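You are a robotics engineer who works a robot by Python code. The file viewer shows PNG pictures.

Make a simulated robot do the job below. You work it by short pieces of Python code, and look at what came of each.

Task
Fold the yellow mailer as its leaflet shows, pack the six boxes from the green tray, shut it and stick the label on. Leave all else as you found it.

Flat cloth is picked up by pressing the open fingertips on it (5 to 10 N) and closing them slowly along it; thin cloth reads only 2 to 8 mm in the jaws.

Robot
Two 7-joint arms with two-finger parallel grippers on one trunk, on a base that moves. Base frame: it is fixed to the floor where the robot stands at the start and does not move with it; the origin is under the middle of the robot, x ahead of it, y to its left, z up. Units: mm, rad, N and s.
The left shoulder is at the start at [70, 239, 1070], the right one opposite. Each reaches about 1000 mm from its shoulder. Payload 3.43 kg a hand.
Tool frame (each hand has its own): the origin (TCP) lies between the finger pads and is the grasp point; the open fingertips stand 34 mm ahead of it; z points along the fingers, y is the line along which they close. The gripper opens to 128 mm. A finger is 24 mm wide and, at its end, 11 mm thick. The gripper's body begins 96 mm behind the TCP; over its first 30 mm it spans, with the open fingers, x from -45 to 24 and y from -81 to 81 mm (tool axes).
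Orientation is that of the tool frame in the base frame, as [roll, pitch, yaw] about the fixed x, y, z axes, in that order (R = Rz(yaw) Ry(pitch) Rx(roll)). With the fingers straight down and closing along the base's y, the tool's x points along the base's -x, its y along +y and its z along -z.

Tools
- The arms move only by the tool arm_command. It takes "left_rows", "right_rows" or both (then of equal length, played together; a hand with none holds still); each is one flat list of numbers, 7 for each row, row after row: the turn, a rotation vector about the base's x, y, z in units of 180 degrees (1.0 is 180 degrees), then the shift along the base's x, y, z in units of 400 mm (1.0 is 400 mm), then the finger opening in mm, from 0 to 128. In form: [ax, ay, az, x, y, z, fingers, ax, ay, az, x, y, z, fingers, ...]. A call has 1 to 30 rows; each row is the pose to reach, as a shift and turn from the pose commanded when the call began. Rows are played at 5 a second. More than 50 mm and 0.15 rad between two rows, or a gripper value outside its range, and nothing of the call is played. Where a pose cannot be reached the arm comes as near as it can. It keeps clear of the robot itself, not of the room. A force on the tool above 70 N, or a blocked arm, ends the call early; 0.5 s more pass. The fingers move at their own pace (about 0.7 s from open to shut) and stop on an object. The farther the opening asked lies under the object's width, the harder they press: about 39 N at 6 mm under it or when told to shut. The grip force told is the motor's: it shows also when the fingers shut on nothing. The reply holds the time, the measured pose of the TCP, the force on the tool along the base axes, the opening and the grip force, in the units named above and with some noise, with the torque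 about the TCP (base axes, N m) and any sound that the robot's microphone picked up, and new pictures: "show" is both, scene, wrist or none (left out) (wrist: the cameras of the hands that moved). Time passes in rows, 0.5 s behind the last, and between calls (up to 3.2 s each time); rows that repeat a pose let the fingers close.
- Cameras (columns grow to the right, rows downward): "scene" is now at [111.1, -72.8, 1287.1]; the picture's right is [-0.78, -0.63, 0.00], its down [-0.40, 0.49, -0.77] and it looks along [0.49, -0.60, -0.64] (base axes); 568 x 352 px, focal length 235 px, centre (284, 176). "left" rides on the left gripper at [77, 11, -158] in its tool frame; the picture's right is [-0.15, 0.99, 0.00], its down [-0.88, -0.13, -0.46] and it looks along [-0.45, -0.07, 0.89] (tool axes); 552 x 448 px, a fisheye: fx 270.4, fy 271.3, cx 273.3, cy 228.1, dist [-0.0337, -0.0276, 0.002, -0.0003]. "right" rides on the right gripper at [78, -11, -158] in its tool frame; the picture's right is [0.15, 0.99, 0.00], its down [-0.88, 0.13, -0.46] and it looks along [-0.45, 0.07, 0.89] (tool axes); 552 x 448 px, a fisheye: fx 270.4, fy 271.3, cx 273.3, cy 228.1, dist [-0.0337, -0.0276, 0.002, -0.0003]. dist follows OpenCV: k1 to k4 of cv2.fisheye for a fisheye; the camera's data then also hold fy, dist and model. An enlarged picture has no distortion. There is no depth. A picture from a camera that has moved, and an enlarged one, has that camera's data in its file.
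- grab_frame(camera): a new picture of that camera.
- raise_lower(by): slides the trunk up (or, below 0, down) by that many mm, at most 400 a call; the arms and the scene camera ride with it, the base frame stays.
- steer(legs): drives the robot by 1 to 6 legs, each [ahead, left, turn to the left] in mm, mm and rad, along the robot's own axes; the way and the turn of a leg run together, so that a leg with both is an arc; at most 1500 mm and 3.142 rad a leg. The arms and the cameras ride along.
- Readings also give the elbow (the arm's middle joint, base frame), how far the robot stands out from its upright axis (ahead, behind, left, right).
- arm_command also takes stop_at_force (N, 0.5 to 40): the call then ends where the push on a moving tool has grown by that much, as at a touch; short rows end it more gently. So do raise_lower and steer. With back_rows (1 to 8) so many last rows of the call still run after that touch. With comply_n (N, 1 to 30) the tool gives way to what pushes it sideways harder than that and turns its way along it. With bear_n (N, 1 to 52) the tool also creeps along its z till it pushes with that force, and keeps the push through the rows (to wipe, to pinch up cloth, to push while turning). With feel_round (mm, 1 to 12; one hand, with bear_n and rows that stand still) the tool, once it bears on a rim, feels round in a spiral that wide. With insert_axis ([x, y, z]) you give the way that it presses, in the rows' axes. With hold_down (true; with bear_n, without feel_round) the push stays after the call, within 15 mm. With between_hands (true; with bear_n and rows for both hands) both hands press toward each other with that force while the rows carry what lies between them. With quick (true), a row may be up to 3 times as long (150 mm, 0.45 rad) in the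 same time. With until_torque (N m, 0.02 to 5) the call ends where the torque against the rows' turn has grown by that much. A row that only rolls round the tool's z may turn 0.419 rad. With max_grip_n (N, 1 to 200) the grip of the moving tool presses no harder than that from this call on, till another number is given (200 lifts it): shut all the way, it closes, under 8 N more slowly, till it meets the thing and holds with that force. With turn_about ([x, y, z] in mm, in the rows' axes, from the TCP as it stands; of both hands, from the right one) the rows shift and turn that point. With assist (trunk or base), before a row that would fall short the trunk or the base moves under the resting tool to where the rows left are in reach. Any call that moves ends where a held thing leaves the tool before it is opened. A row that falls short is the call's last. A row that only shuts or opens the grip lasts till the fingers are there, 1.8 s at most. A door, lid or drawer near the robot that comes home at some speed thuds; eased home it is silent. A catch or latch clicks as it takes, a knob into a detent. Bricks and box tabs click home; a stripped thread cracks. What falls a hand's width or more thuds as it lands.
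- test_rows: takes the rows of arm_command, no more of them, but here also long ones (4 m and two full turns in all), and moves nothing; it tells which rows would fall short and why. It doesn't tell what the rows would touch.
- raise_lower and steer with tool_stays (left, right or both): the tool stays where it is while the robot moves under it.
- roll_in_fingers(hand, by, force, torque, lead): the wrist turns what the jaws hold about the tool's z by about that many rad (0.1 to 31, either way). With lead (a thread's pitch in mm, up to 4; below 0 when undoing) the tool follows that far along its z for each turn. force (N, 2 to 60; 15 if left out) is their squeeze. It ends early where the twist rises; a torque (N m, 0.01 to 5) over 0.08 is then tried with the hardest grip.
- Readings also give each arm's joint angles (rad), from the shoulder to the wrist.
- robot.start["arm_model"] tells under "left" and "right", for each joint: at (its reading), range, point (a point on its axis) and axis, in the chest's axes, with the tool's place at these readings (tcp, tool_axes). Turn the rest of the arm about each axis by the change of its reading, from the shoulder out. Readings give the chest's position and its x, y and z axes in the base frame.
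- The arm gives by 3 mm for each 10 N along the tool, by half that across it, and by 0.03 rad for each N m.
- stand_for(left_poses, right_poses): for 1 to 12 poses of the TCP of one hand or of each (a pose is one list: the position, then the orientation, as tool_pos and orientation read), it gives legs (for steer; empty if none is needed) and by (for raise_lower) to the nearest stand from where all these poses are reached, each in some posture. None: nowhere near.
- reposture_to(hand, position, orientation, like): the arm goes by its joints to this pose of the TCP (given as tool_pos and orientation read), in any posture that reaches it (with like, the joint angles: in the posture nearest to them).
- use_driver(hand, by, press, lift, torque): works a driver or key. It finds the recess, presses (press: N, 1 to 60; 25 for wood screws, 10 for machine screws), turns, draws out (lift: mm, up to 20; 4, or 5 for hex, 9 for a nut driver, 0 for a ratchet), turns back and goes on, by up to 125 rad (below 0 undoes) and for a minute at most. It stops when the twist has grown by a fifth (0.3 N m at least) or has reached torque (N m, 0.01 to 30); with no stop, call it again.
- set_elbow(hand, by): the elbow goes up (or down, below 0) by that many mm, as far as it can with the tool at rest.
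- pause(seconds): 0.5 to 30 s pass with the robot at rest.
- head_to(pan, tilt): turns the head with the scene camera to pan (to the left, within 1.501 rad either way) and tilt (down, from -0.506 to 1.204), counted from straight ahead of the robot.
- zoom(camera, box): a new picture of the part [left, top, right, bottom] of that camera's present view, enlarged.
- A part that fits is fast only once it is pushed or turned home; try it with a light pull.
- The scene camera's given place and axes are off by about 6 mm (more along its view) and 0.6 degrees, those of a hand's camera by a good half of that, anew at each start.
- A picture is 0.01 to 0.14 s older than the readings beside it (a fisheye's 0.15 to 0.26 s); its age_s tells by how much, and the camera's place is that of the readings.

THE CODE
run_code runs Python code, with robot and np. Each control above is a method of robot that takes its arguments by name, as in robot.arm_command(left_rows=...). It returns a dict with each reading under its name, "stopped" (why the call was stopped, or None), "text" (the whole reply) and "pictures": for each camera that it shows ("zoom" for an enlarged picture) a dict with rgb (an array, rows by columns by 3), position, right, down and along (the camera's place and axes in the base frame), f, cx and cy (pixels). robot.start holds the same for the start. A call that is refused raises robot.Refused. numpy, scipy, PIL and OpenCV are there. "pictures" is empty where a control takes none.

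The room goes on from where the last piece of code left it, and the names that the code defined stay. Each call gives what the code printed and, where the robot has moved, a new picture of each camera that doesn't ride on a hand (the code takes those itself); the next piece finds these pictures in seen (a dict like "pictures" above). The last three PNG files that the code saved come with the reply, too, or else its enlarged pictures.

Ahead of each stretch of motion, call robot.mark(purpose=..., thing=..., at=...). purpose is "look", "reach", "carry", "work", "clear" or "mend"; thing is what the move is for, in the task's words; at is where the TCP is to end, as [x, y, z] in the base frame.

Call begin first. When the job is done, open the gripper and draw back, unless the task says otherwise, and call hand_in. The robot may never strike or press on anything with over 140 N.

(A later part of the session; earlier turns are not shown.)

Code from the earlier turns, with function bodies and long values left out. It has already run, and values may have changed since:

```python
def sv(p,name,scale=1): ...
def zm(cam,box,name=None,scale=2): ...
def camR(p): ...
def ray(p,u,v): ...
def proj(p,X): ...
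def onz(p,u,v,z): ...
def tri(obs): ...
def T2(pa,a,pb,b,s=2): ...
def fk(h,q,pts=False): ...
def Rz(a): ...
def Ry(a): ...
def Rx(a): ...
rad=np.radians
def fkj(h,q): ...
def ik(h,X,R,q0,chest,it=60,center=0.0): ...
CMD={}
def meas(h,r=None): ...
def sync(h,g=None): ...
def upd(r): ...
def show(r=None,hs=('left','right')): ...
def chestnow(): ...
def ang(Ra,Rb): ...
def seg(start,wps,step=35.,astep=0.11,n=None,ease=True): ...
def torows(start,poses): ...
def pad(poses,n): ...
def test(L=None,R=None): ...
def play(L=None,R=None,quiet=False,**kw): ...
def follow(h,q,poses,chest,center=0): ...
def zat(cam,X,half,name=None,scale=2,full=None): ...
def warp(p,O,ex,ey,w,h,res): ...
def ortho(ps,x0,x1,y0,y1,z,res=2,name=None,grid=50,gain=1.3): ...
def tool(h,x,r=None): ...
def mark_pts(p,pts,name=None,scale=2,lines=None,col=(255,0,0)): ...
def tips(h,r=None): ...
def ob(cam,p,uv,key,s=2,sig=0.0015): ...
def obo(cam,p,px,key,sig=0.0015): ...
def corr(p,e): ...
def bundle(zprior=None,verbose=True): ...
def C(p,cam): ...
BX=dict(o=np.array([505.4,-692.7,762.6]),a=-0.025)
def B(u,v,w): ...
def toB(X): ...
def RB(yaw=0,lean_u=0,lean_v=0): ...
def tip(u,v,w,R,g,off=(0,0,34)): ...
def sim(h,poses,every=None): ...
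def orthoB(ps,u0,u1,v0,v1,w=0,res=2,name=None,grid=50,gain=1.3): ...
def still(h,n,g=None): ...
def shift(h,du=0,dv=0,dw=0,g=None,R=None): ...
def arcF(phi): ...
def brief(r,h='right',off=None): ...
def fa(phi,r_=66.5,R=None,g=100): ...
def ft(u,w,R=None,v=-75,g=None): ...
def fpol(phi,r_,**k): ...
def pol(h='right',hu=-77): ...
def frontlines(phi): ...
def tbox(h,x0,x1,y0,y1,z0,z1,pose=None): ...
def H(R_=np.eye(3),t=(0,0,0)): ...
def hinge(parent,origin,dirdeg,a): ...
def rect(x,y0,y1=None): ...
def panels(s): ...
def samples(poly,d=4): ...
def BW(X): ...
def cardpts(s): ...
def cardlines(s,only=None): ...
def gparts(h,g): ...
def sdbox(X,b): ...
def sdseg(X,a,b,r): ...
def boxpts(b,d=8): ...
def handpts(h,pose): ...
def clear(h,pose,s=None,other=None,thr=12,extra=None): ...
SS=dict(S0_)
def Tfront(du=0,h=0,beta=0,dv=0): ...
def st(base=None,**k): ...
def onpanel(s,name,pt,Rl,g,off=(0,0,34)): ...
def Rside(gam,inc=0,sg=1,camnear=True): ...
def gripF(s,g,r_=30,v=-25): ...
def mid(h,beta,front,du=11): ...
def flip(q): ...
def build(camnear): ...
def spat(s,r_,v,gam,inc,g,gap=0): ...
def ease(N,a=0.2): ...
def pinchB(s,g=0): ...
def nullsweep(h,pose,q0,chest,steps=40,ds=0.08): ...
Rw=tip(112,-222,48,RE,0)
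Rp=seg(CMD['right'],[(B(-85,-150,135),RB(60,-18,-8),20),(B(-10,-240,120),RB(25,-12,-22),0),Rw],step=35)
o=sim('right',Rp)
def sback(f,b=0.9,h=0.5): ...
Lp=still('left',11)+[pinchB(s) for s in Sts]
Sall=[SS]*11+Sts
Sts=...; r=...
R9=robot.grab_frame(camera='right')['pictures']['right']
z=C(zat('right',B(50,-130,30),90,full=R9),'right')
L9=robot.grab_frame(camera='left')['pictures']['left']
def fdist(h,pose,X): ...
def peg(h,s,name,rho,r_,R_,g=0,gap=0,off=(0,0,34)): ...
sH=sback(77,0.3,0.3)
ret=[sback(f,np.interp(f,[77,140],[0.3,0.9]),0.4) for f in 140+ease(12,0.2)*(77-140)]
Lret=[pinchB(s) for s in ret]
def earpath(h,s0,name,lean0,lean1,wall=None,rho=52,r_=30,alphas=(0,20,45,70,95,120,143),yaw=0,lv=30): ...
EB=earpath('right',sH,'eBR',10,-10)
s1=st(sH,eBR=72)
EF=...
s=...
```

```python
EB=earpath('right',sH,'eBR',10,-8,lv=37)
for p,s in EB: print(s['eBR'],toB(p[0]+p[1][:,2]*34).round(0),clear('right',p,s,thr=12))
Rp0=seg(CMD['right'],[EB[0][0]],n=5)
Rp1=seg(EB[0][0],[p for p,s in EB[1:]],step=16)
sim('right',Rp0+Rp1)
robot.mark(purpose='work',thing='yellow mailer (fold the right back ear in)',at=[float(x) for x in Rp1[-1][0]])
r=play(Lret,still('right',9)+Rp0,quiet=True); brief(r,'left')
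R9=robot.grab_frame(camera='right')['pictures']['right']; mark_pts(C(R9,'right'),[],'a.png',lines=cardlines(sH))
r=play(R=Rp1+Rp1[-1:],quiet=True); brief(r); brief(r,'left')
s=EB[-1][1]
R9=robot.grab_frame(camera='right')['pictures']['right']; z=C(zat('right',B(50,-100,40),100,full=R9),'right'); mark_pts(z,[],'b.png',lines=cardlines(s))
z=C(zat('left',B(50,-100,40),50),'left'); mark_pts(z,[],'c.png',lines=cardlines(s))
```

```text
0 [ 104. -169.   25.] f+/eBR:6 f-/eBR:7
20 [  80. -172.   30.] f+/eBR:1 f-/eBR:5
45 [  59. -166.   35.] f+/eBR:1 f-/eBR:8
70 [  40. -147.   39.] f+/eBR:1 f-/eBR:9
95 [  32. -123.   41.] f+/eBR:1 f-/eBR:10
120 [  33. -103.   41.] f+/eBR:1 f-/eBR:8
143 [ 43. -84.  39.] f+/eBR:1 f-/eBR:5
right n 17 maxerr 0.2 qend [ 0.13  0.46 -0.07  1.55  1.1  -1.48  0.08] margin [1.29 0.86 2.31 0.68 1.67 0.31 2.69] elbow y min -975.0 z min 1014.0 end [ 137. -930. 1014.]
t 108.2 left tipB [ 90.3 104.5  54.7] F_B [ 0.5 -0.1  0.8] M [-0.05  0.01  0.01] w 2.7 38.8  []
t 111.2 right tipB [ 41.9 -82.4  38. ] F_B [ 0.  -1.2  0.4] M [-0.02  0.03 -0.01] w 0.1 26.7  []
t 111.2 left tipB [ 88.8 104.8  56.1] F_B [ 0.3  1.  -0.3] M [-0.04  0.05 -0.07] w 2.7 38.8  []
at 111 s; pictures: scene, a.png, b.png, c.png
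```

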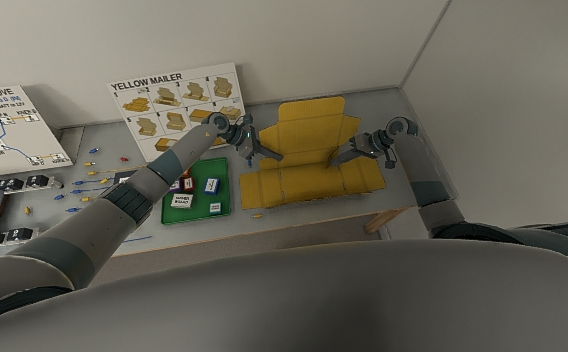

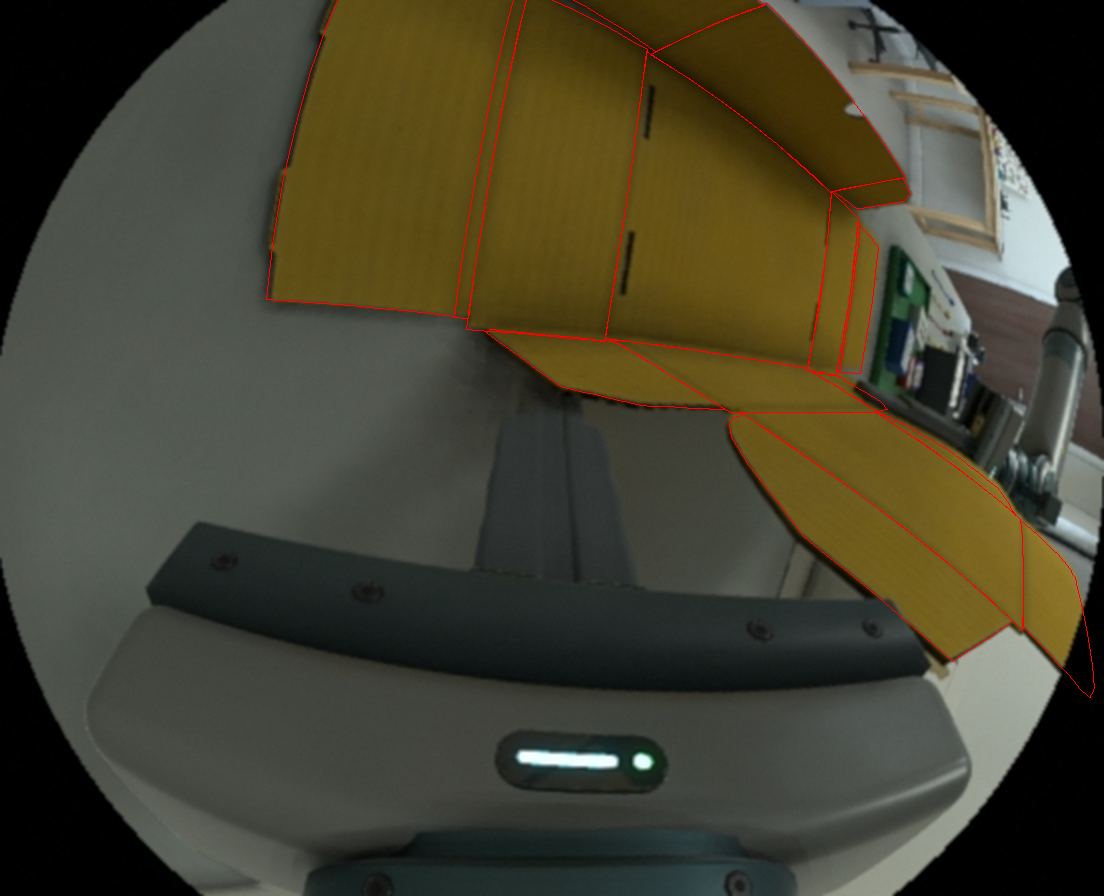

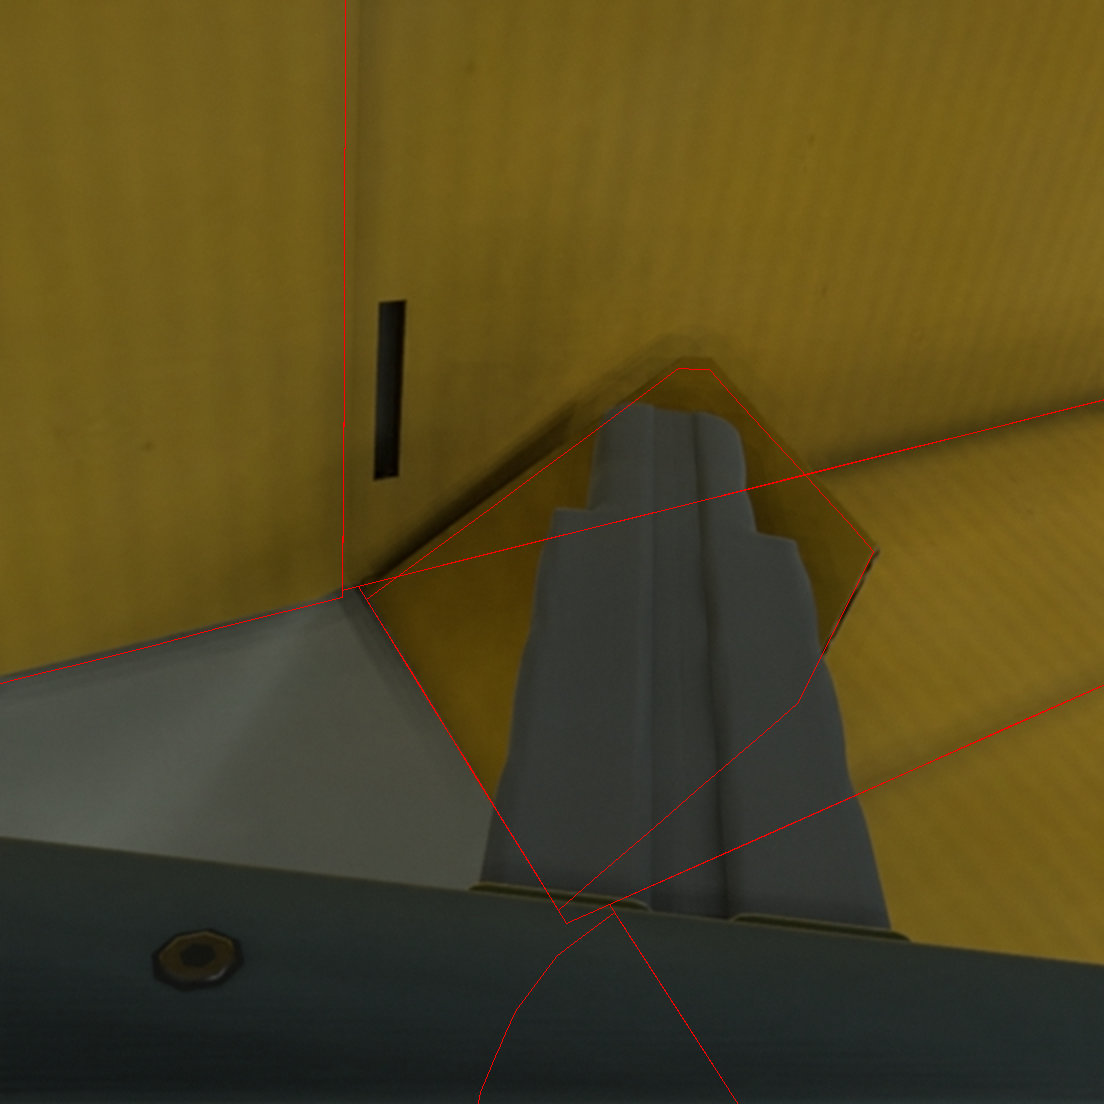

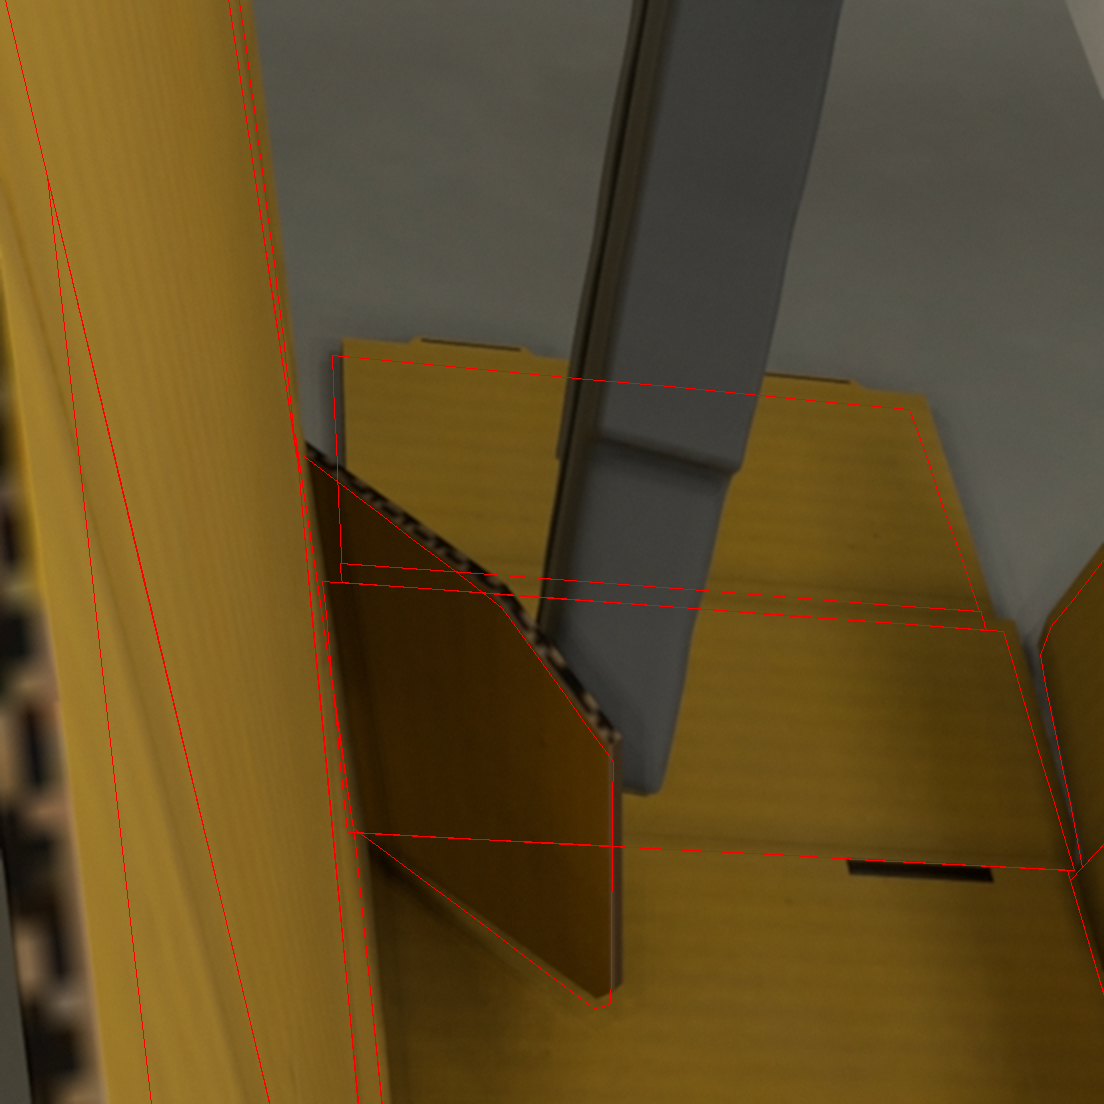

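```python
Rend=RB(0,-8,-37)
amax=143
for a in (153,163):
    p=peg('right',st(sH,eBR=a),'eBR',52,30,Rend)
    r=play(R=seg(CMD['right'],[p],n=2)+[p],quiet=True); print(a,clear('right',p,st(sH,eBR=a),thr=10)); brief(r); amax=a
    if np.linalg.norm(r['right_contact_force'])>3.5: break
z=C(zat('left',B(50,-100,40),50),'left'); mark_pts(z,[],'c.png',lines=cardlines(st(sH,eBR=amax)))
```

```text
153 f+/eBR:1 f-/eBR:4
t 112.2 right tipB [ 49.5 -77.5  36.7] F_B [ 0.1 -1.2 -0.4] M [-0.01  0.   -0.02] w 0.1 26.5  []
163 f+/eBR:1 f-/eBR:3
t 113.1 right tipB [ 57.1 -71.2  35.1] F_B [-0.5 -0.7 -0.4] M [-0.01 -0.02 -0.01] w 0.1 26.8  []
at 113 s; pictures: scene, c.png
```

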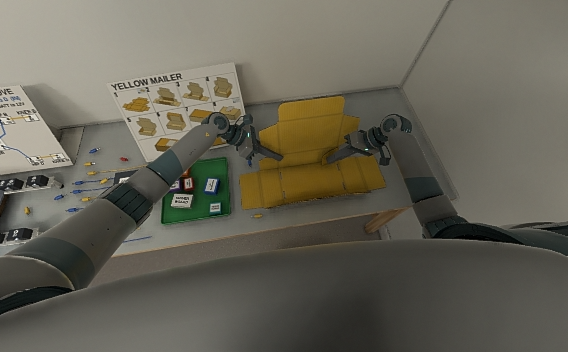

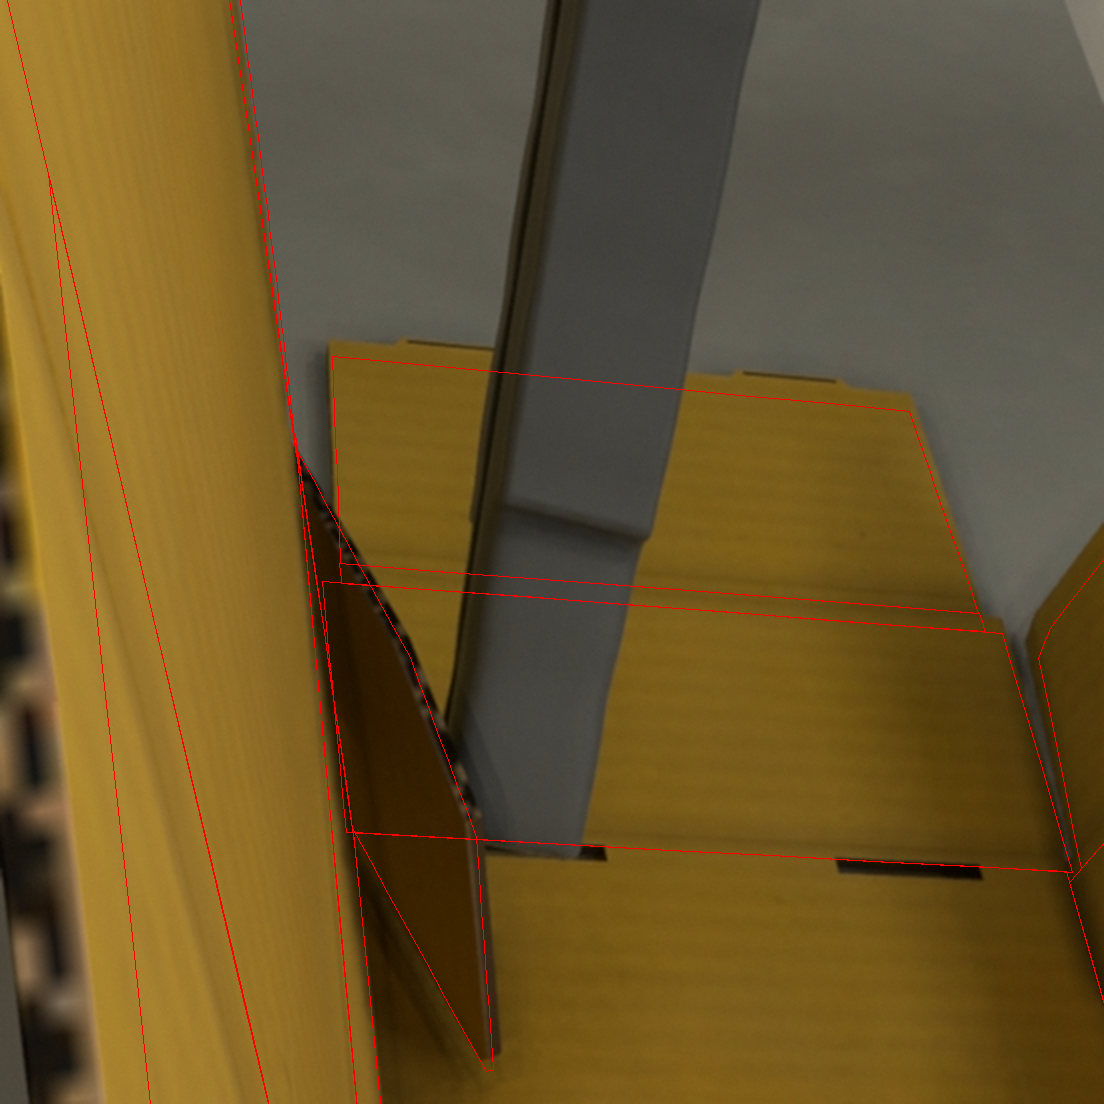

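```python
s1=st(sH,eBR=82,front=73)
EF=earpath('right',s1,'eFR',-14,-4,wall=('front',[0,20,70,100,143],[73,80,80,70,58]),rho=56,r_=26,alphas=(-6,20,45,70,95,120,143),lv=37)
wp=[peg('right',st(sH,eBR=a),'eBR',54,30,Rend) for a in (135,105)]+[tip(15,-150,38,Rend,0),tip(-55,-208,30,RB(0,-12,-37),0),tip(-108,-208,22,RB(0,-14,-37),0),EF[0][0]]
Rp=seg(CMD['right'],wp,step=24)
print([clear('right',p,s1,thr=6) for p in Rp]); sim('right',Rp+seg(EF[0][0],[p for p,s in EF[1:]],step=16))
robot.mark(purpose='reach',thing='yellow mailer (right front ear)',at=[float(x) for x in Rp[-1][0]])
r=play(R=Rp,quiet=True); brief(r)
z=C(zat('left',B(0,-120,40),70),'left'); mark_pts(z,[],'c.png',lines=cardlines(s1))
z=C(zat('scene',B(0,-100,40),47),'scene'); mark_pts(z,[],'a.png',lines=cardlines(s1))
```

```text
['f-/eBR:0', 'f-/eBR:-5', 'f+/eBR:-4 f-/eBR:-5', 'f+/eBR:-5 f-/eBR:-0', '', '', '', '', '', '', '', '', 'f+/eFR:5', '', '']
right n 29 maxerr 0.2 qend [-0.08  0.51 -0.02  1.78  1.15 -1.52  0.13] margin [0.81 0.85 2.31 0.73 1.55 0.48 2.81] elbow y min -983.0 z min 1014.0 end [  58. -945. 1017.]
t 116.6 right tipB [-114.1 -170.6   15.1] F_B [-0.1 -0.1 -0.1] M [ 0.02 -0.03  0.01] w 0.1 26.7  []
at 117 s; pictures: scene, c.png, a.png
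```

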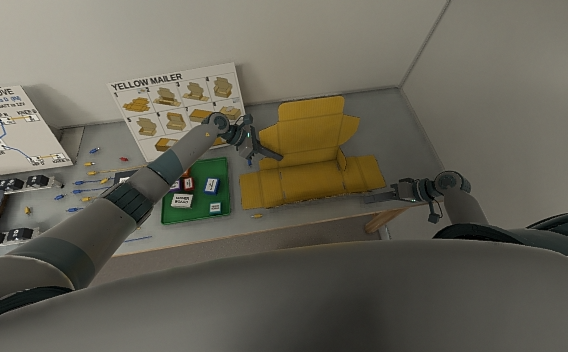

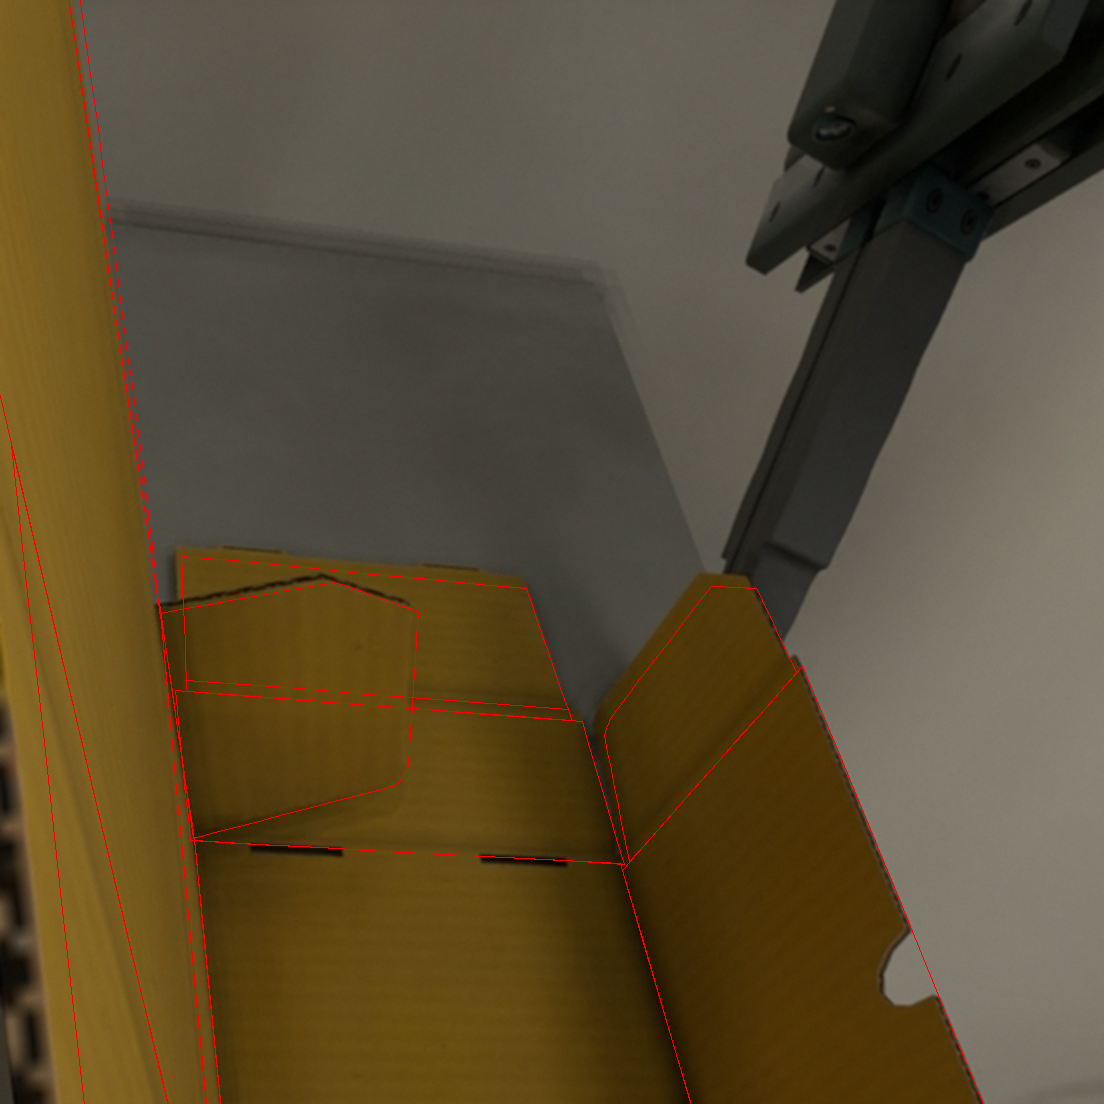

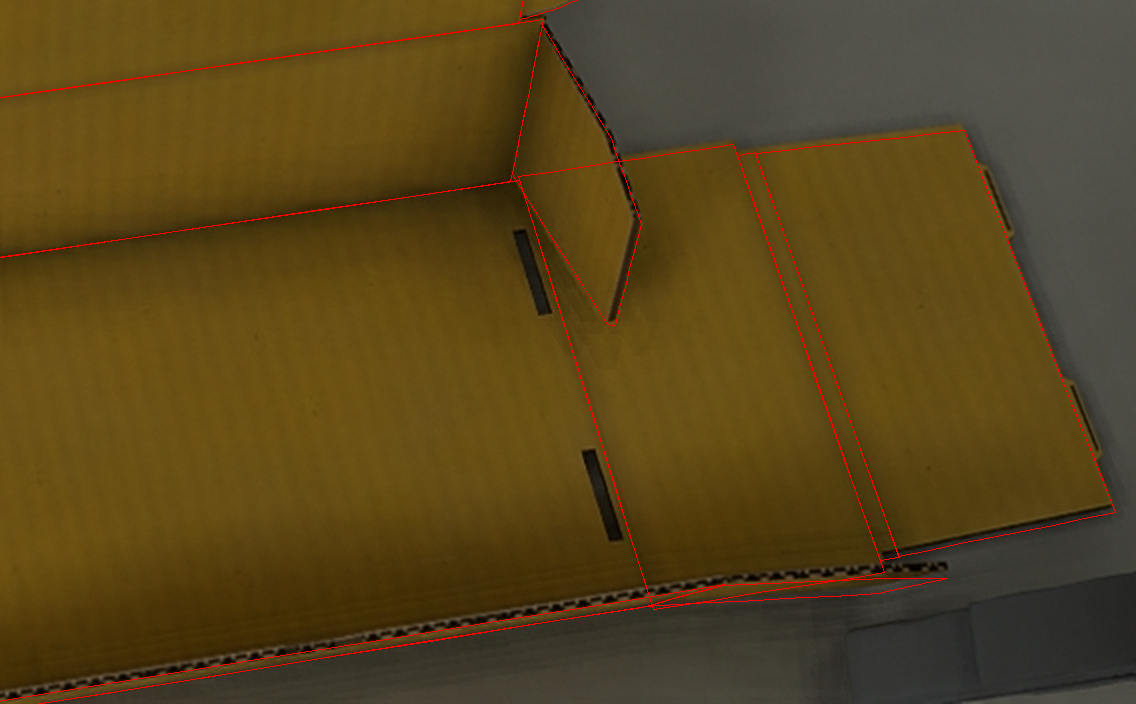

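```python
EF=earpath('right',s1,'eFR',-14,-8,wall=('front',[0,20,70,100,143,165],[74,82,82,72,62,58]),rho=54,r_=27,alphas=(-6,20,45,70,95,120,143,163),lv=37)
for p,s in EF: print(s['eFR'],toB(p[0]+p[1][:,2]*34).round(0),clear('right',p,s,thr=12))
Rp=seg(CMD['right'],[p for p,s in EF[1:]],step=16)
robot.mark(purpose='work',thing='yellow mailer (fold the right front ear in)',at=[float(x) for x in Rp[-1][0]])
r=play(R=Rp+Rp[-1:],quiet=True); brief(r); brief(r,'left')
s=EF[-1][1]
z=C(zat('left',B(-50,-120,40),60),'left'); mark_pts(z,[],'c.png',lines=cardlines(s))
z=C(zat('scene',B(-20,-100,40),47),'scene'); mark_pts(z,[],'a.png',lines=cardlines(s))
```

```text
-6 [-112. -169.   17.] f+/eFR:7 f-/eFR:8 table:10
20 [ -77. -173.   27.] f+/eFR:1 f-/eFR:5
45 [ -53. -165.   30.] f+/eFR:1 f-/eFR:6
70 [ -35. -147.   33.] f+/eFR:1 f-/eFR:9
95 [ -32. -124.   41.] f+/eFR:1 f-/eFR:9
120 [ -38. -102.   45.] f+/eFR:1 f-/eFR:7
143 [-52. -82.  43.] f+/eFR:1 f-/eFR:3
163 [-68. -69.  37.] f+/eFR:2 f-/eFR:1
t 120.1 right tipB [-68.1 -70.2  36.6] F_B [ 1.  -0.1 -0.2] M [ 0.04 -0.04 -0.02] w 0.1 26.7  []
t 120.1 left tipB [ 88.5 104.5  56. ] F_B [-0.4  1.   0. ] M [ 0.21  0.06 -0.22] w 2.7 39.2  []
at 120 s; pictures: scene, c.png, a.png
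```

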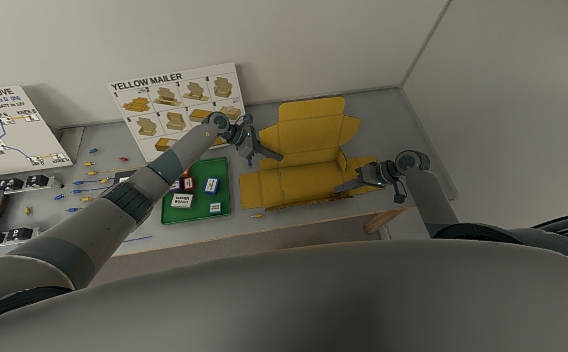

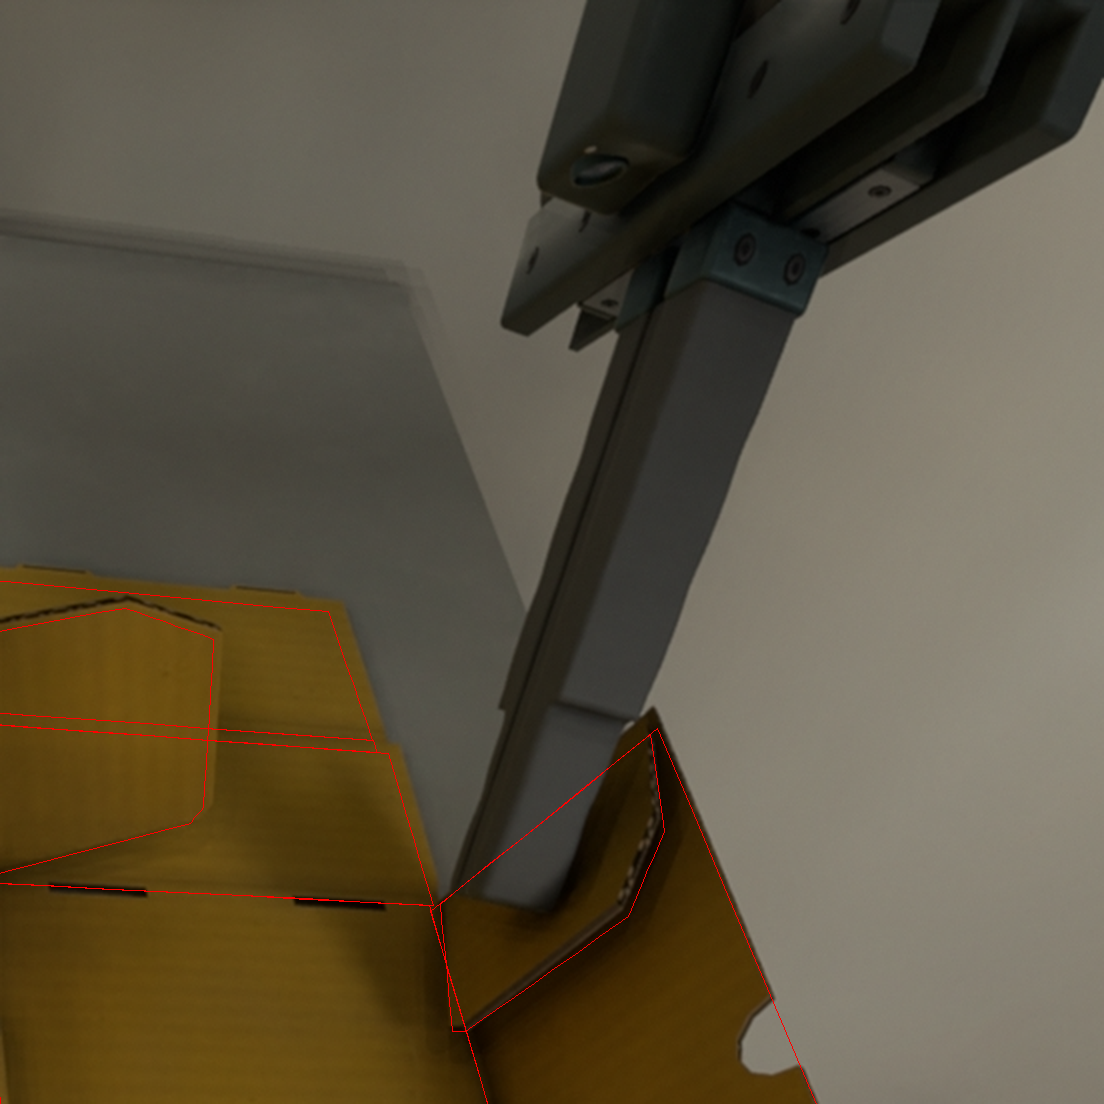

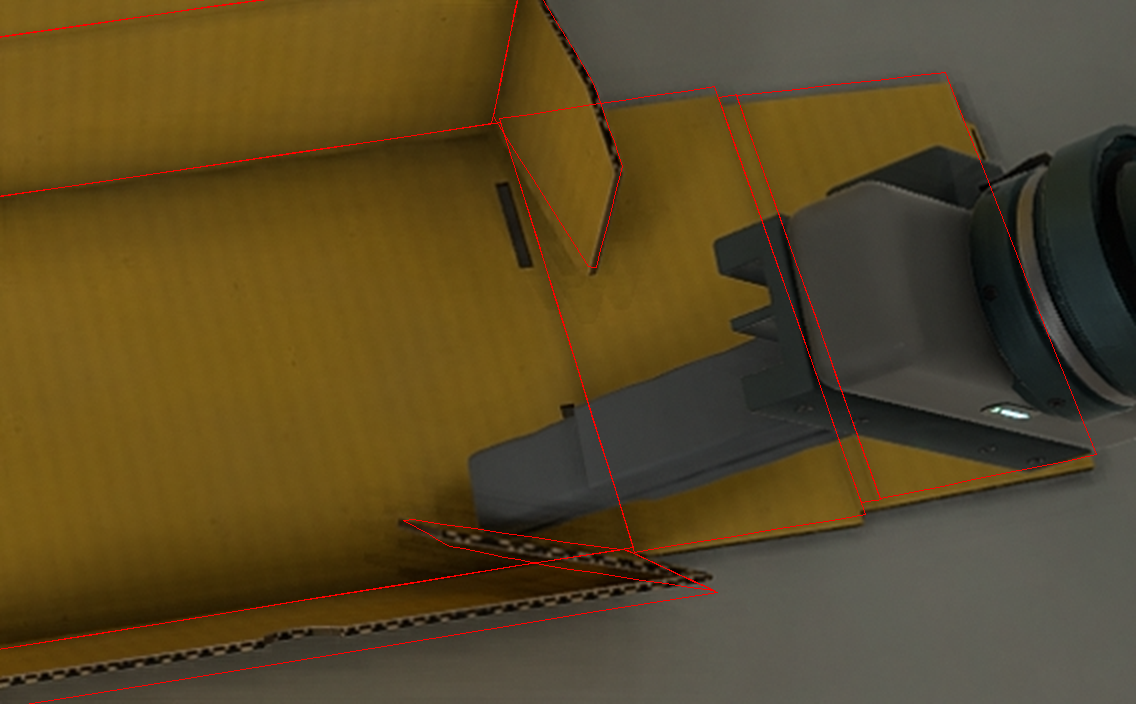

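```python
import datetime, os
print(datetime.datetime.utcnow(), datetime.datetime.utcfromtimestamp(os.path.getctime('.')), [ (f,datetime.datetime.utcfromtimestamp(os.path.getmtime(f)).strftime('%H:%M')) for f in sorted(os.listdir('.'),key=os.path.getmtime)[:3]])
```

```text
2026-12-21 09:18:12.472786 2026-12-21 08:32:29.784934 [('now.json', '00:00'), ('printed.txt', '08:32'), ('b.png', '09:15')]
at 120 s; pictures: none, as the robot has not moved
```

```python
L10=robot.grab_frame(camera='left')['pictures']['left']
z=C(zat('left',tool('right',[0,0,-90]),45,full=L10),'left')
mark_pts(z,[],'a.png',lines=tbox('right',-24,24,-68,68,-96,-142)+tbox('right',-14,14,0,15,-80,0))
z=C(zat('scene',tool('right',[0,0,-80]),47),'scene')
mark_pts(z,[],'b.png',lines=tbox('right',-24,24,-68,68,-96,-142)+tbox('right',-14,14,0,15,-80,0))
```

```text
at 120 s; pictures: a.png, b.png
```

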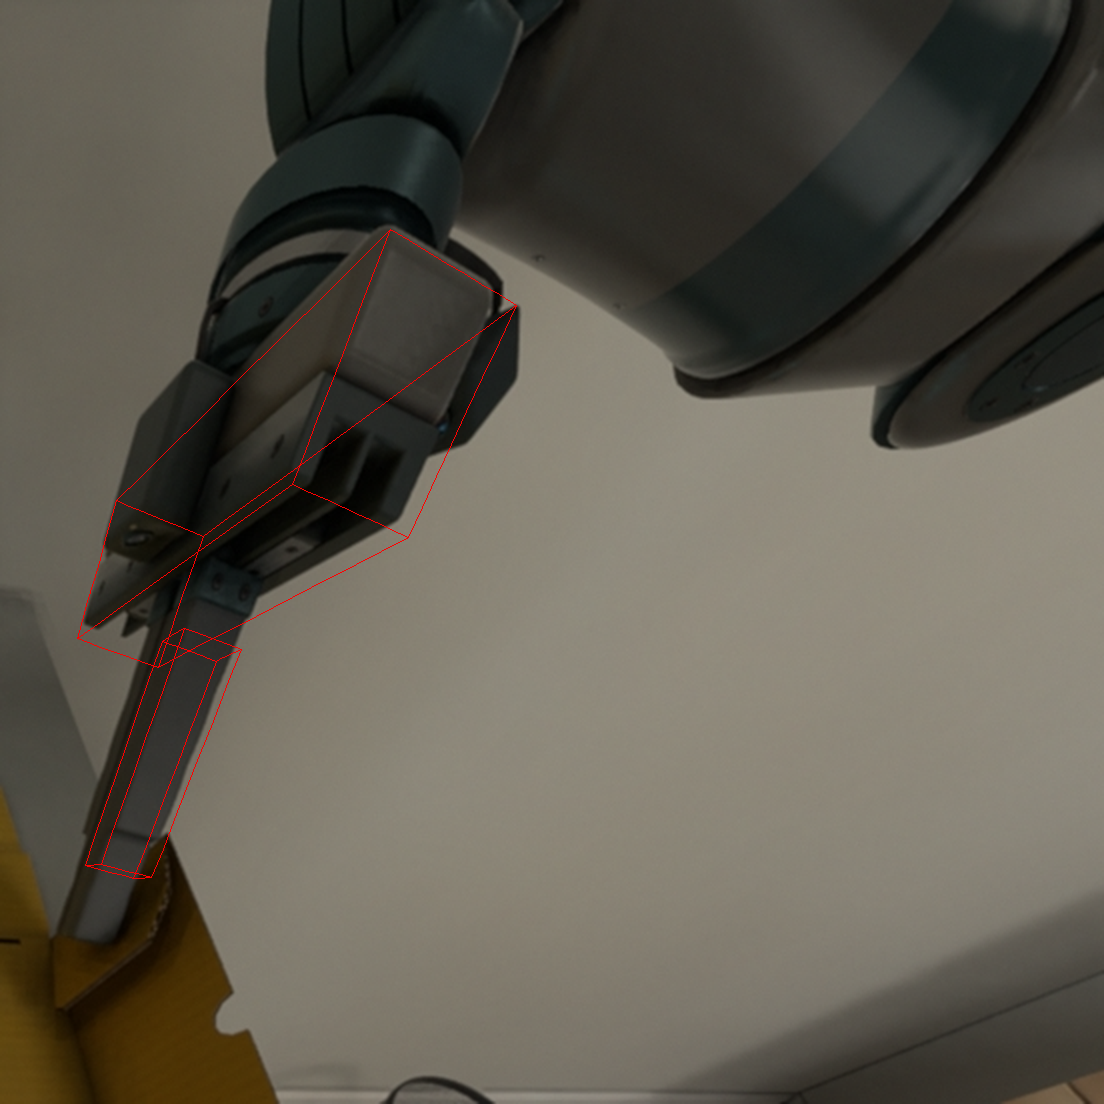

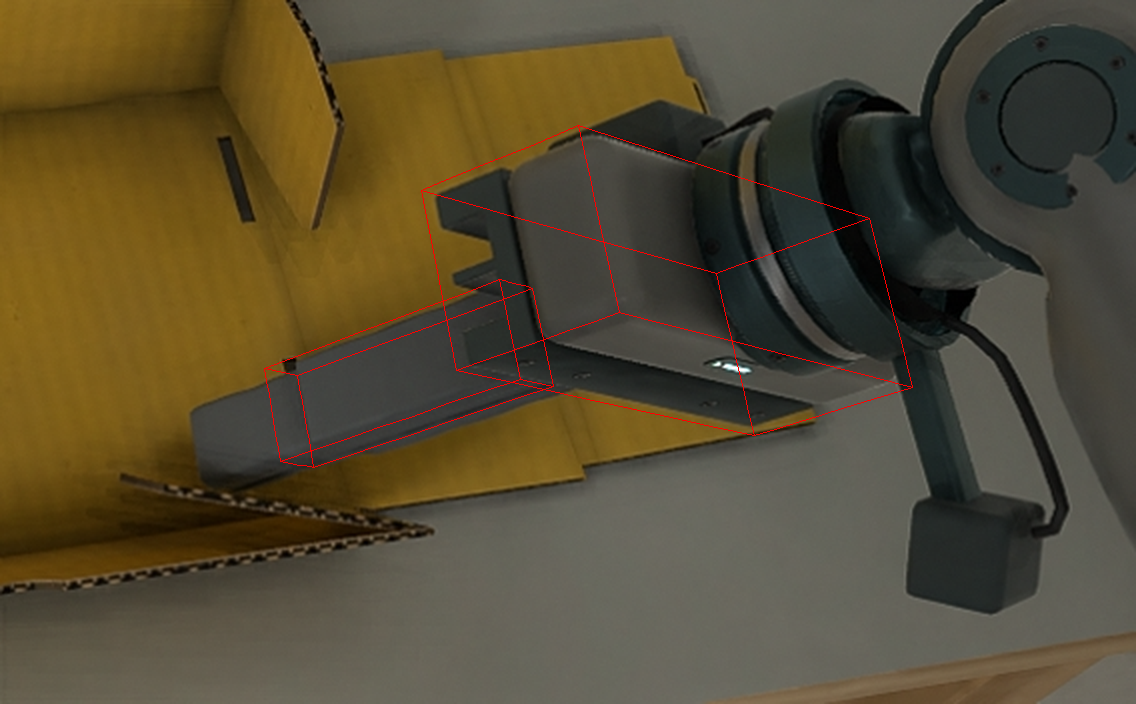

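```python
def gparts(h,g):
    w=g/2; cy=11 if h=='left' else -11; out={}
    for nm,sg in (('f+',1),('f-',-1)):
        out[nm]=[(-12,12,*sorted((sg*w,sg*(w+11))),5,34),(-13,13,*sorted((sg*w,sg*(w+15))),-82,5),(-13.5,13.5,*sorted((sg*w,sg*(w+17))),-108,-82)]
    out['body']=[(-24,24,-68,68,-142,-97),(-45,-24,-22,22,-142,-104)]
    out['cam']=[(72,104,cy-15,cy+15,-186,-152),(35,75,cy-7,cy+7,-178,-166)]
    return out
RC=RB(0,-70,0)
def palm(phi,back=0,up=0,g=44,v=-119):
    c=np.array([-77-73.8*np.cos(rad(phi))-1.1*np.sin(rad(phi))-back,v,-1+73.8*np.sin(rad(phi))+up])
    return [B(*c)-RC@np.array([18.5,0,-97]),RC,g]
s2=st(sH,eBR=82,eFR=80,front=74); s3=st(s2,back=88,T=Tfront(0,0.2,0.1))
p0=CMD['right']
wp=[(p0[0]+Rz(BX['a'])@np.array([18,-30,22]),p0[1],0),tip(-25,-140,100,RB(0,-25,-22),15),tip(-5,-122,88,RB(0,-55,-4),40),palm(74,14,16),palm(74,8,0)]
Rp=seg(CMD['right'],wp,step=28,astep=0.12)
Rp2=seg(Rp[-1],[palm(74,0),palm(81),palm(88.5)],step=8)
for p in Rp[2:]: print(toB(p[0]+p[1][:,2]*34).round(0),clear('right',p,s3,thr=9))
s4=st(s3,front=88,eBR=90,eFR=90)
print(clear('right',Rp2[-1],st(s3,front=88),thr=12), toB(Rp2[-1][0]+RC[:,2]*34))
sim('right',Rp+Rp2)
Lp=[pinchB(st(s3,back=f,T=Tfront(0,0.2,0.1))) for f in 77+ease(6,0.3)*11]
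t=test(Lp,Rp+Rp2)
```

```text
[ -46. -105.   64.] f-/eFR:-3
[ -38. -120.   79.] f+/eFR:8 f-/eFR:-4
[ -32. -132.   92.] 
[ -26. -139.  100.] 
[ -22. -140.  100.] 
[ -18. -138.   99.] 
[ -15. -133.   97.] 
[ -12. -128.   95.] 
[  -8. -124.   91.] 
[  -4. -122.   87.] 
[   3. -120.   78.] 
[  13. -119.   64.] 
[  21. -119.   49.] f+/front:7
[  23. -119.   43.] f+/front:2 body/front:9
f+/front:5 body/front:0 f-/eFR:11 body/eFR:1 [  49.4  -119.     45.35]
right n 21 maxerr 0.2 qend [-0.36  0.15  0.01  1.78  0.19 -0.2  -0.05] margin [0.69 0.55 2.45 0.34 1.73 0.52 2.77] elbow y min -954.0 z min 984.0 end [ -58. -795.  984.]
every row is in reach
at 120 s; pictures: scene
```

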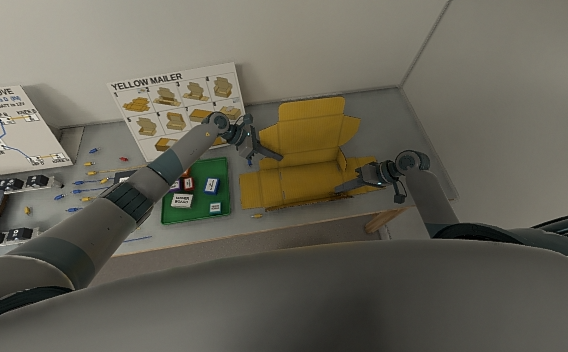

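```python
wp[-2]=palm(74,14,20); wp[-1]=palm(74,7.5,3.2)
Rp=seg(CMD['right'],wp,step=28,astep=0.12)
robot.mark(purpose='reach',thing='yellow mailer (both right ears)',at=[float(x) for x in Rp[-1][0]])
r=play(still('left',5)+Lp,Rp,quiet=True); brief(r); brief(r,'left')
print(meas('right')[0]-CMD['right'][0])
z=C(zat('left',B(-30,-120,50),65),'left'); mark_pts(z,[],'a.png',lines=cardlines(s3))
z=C(zat('scene',B(-20,-100,40),47),'scene'); mark_pts(z,[],'b.png',lines=cardlines(s3))
```

```text
t 123.7 right tipB [ 22.4 -95.9  45.5] F_B [-0.   0.1  0.5] M [0.01 0.01 0.  ] w 43.8 0.0  []
t 123.7 left tipB [ 79.1 104.1  56.7] F_B [0.6 1.3 0.4] M [-0.02  0.05 -0.01] w 2.7 38.5  []
[-1.22  1.34 -0.25]
at 124 s; pictures: scene, a.png, b.png
```

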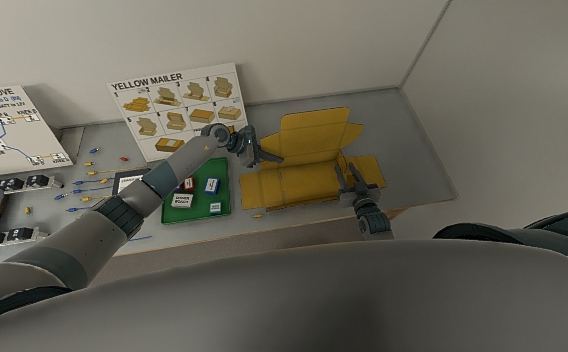

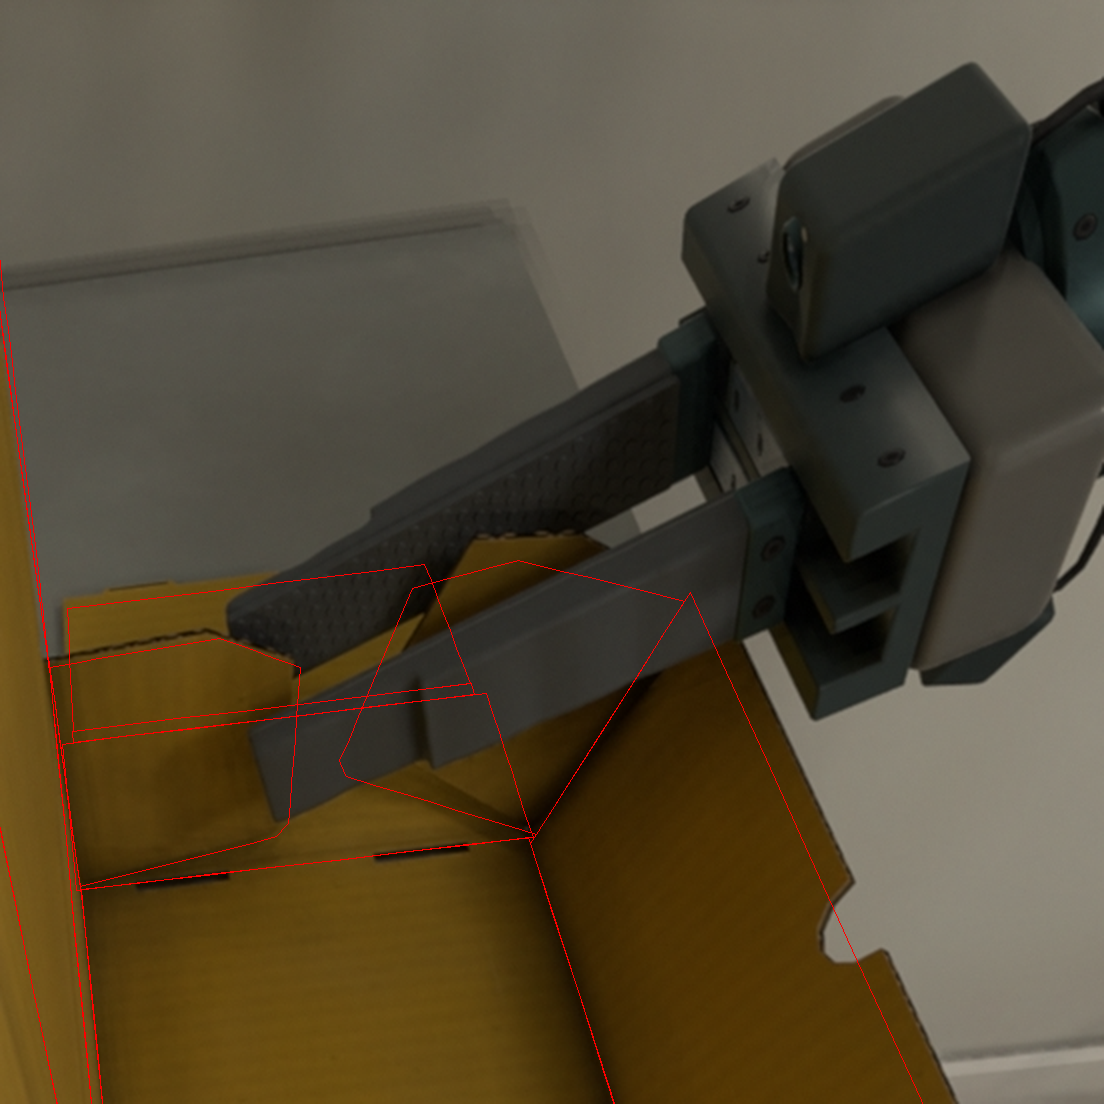

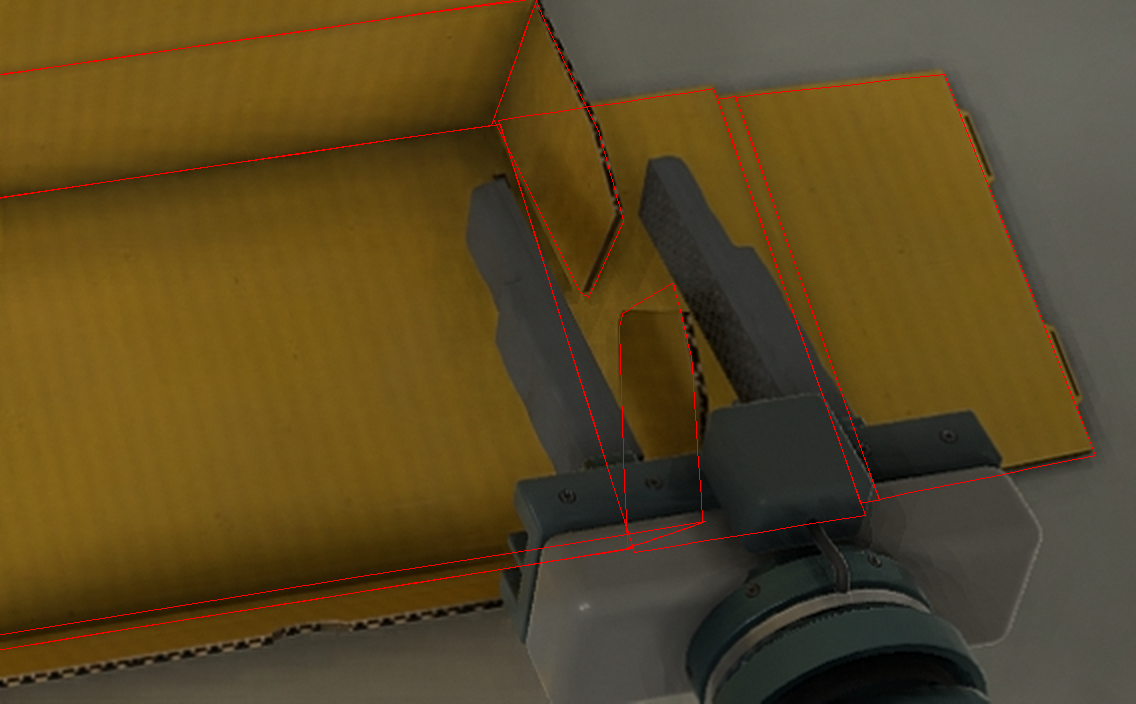

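```python
zL=C(zat('left',B(-70,-60,50),75),'left'); zS=C(zat('scene',B(-60,-40,40),47),'scene')
ln=[]
for f in (58,62,66): ln+=cardlines(st(s3,front=f),['front','eFR'])
mark_pts(zL,[],'a.png',lines=ln+tbox('right',16,24,-68,68,-97,-112)); mark_pts(zS,[],'b.png',lines=ln)
```

```text
at 124 s; pictures: a.png, b.png
```

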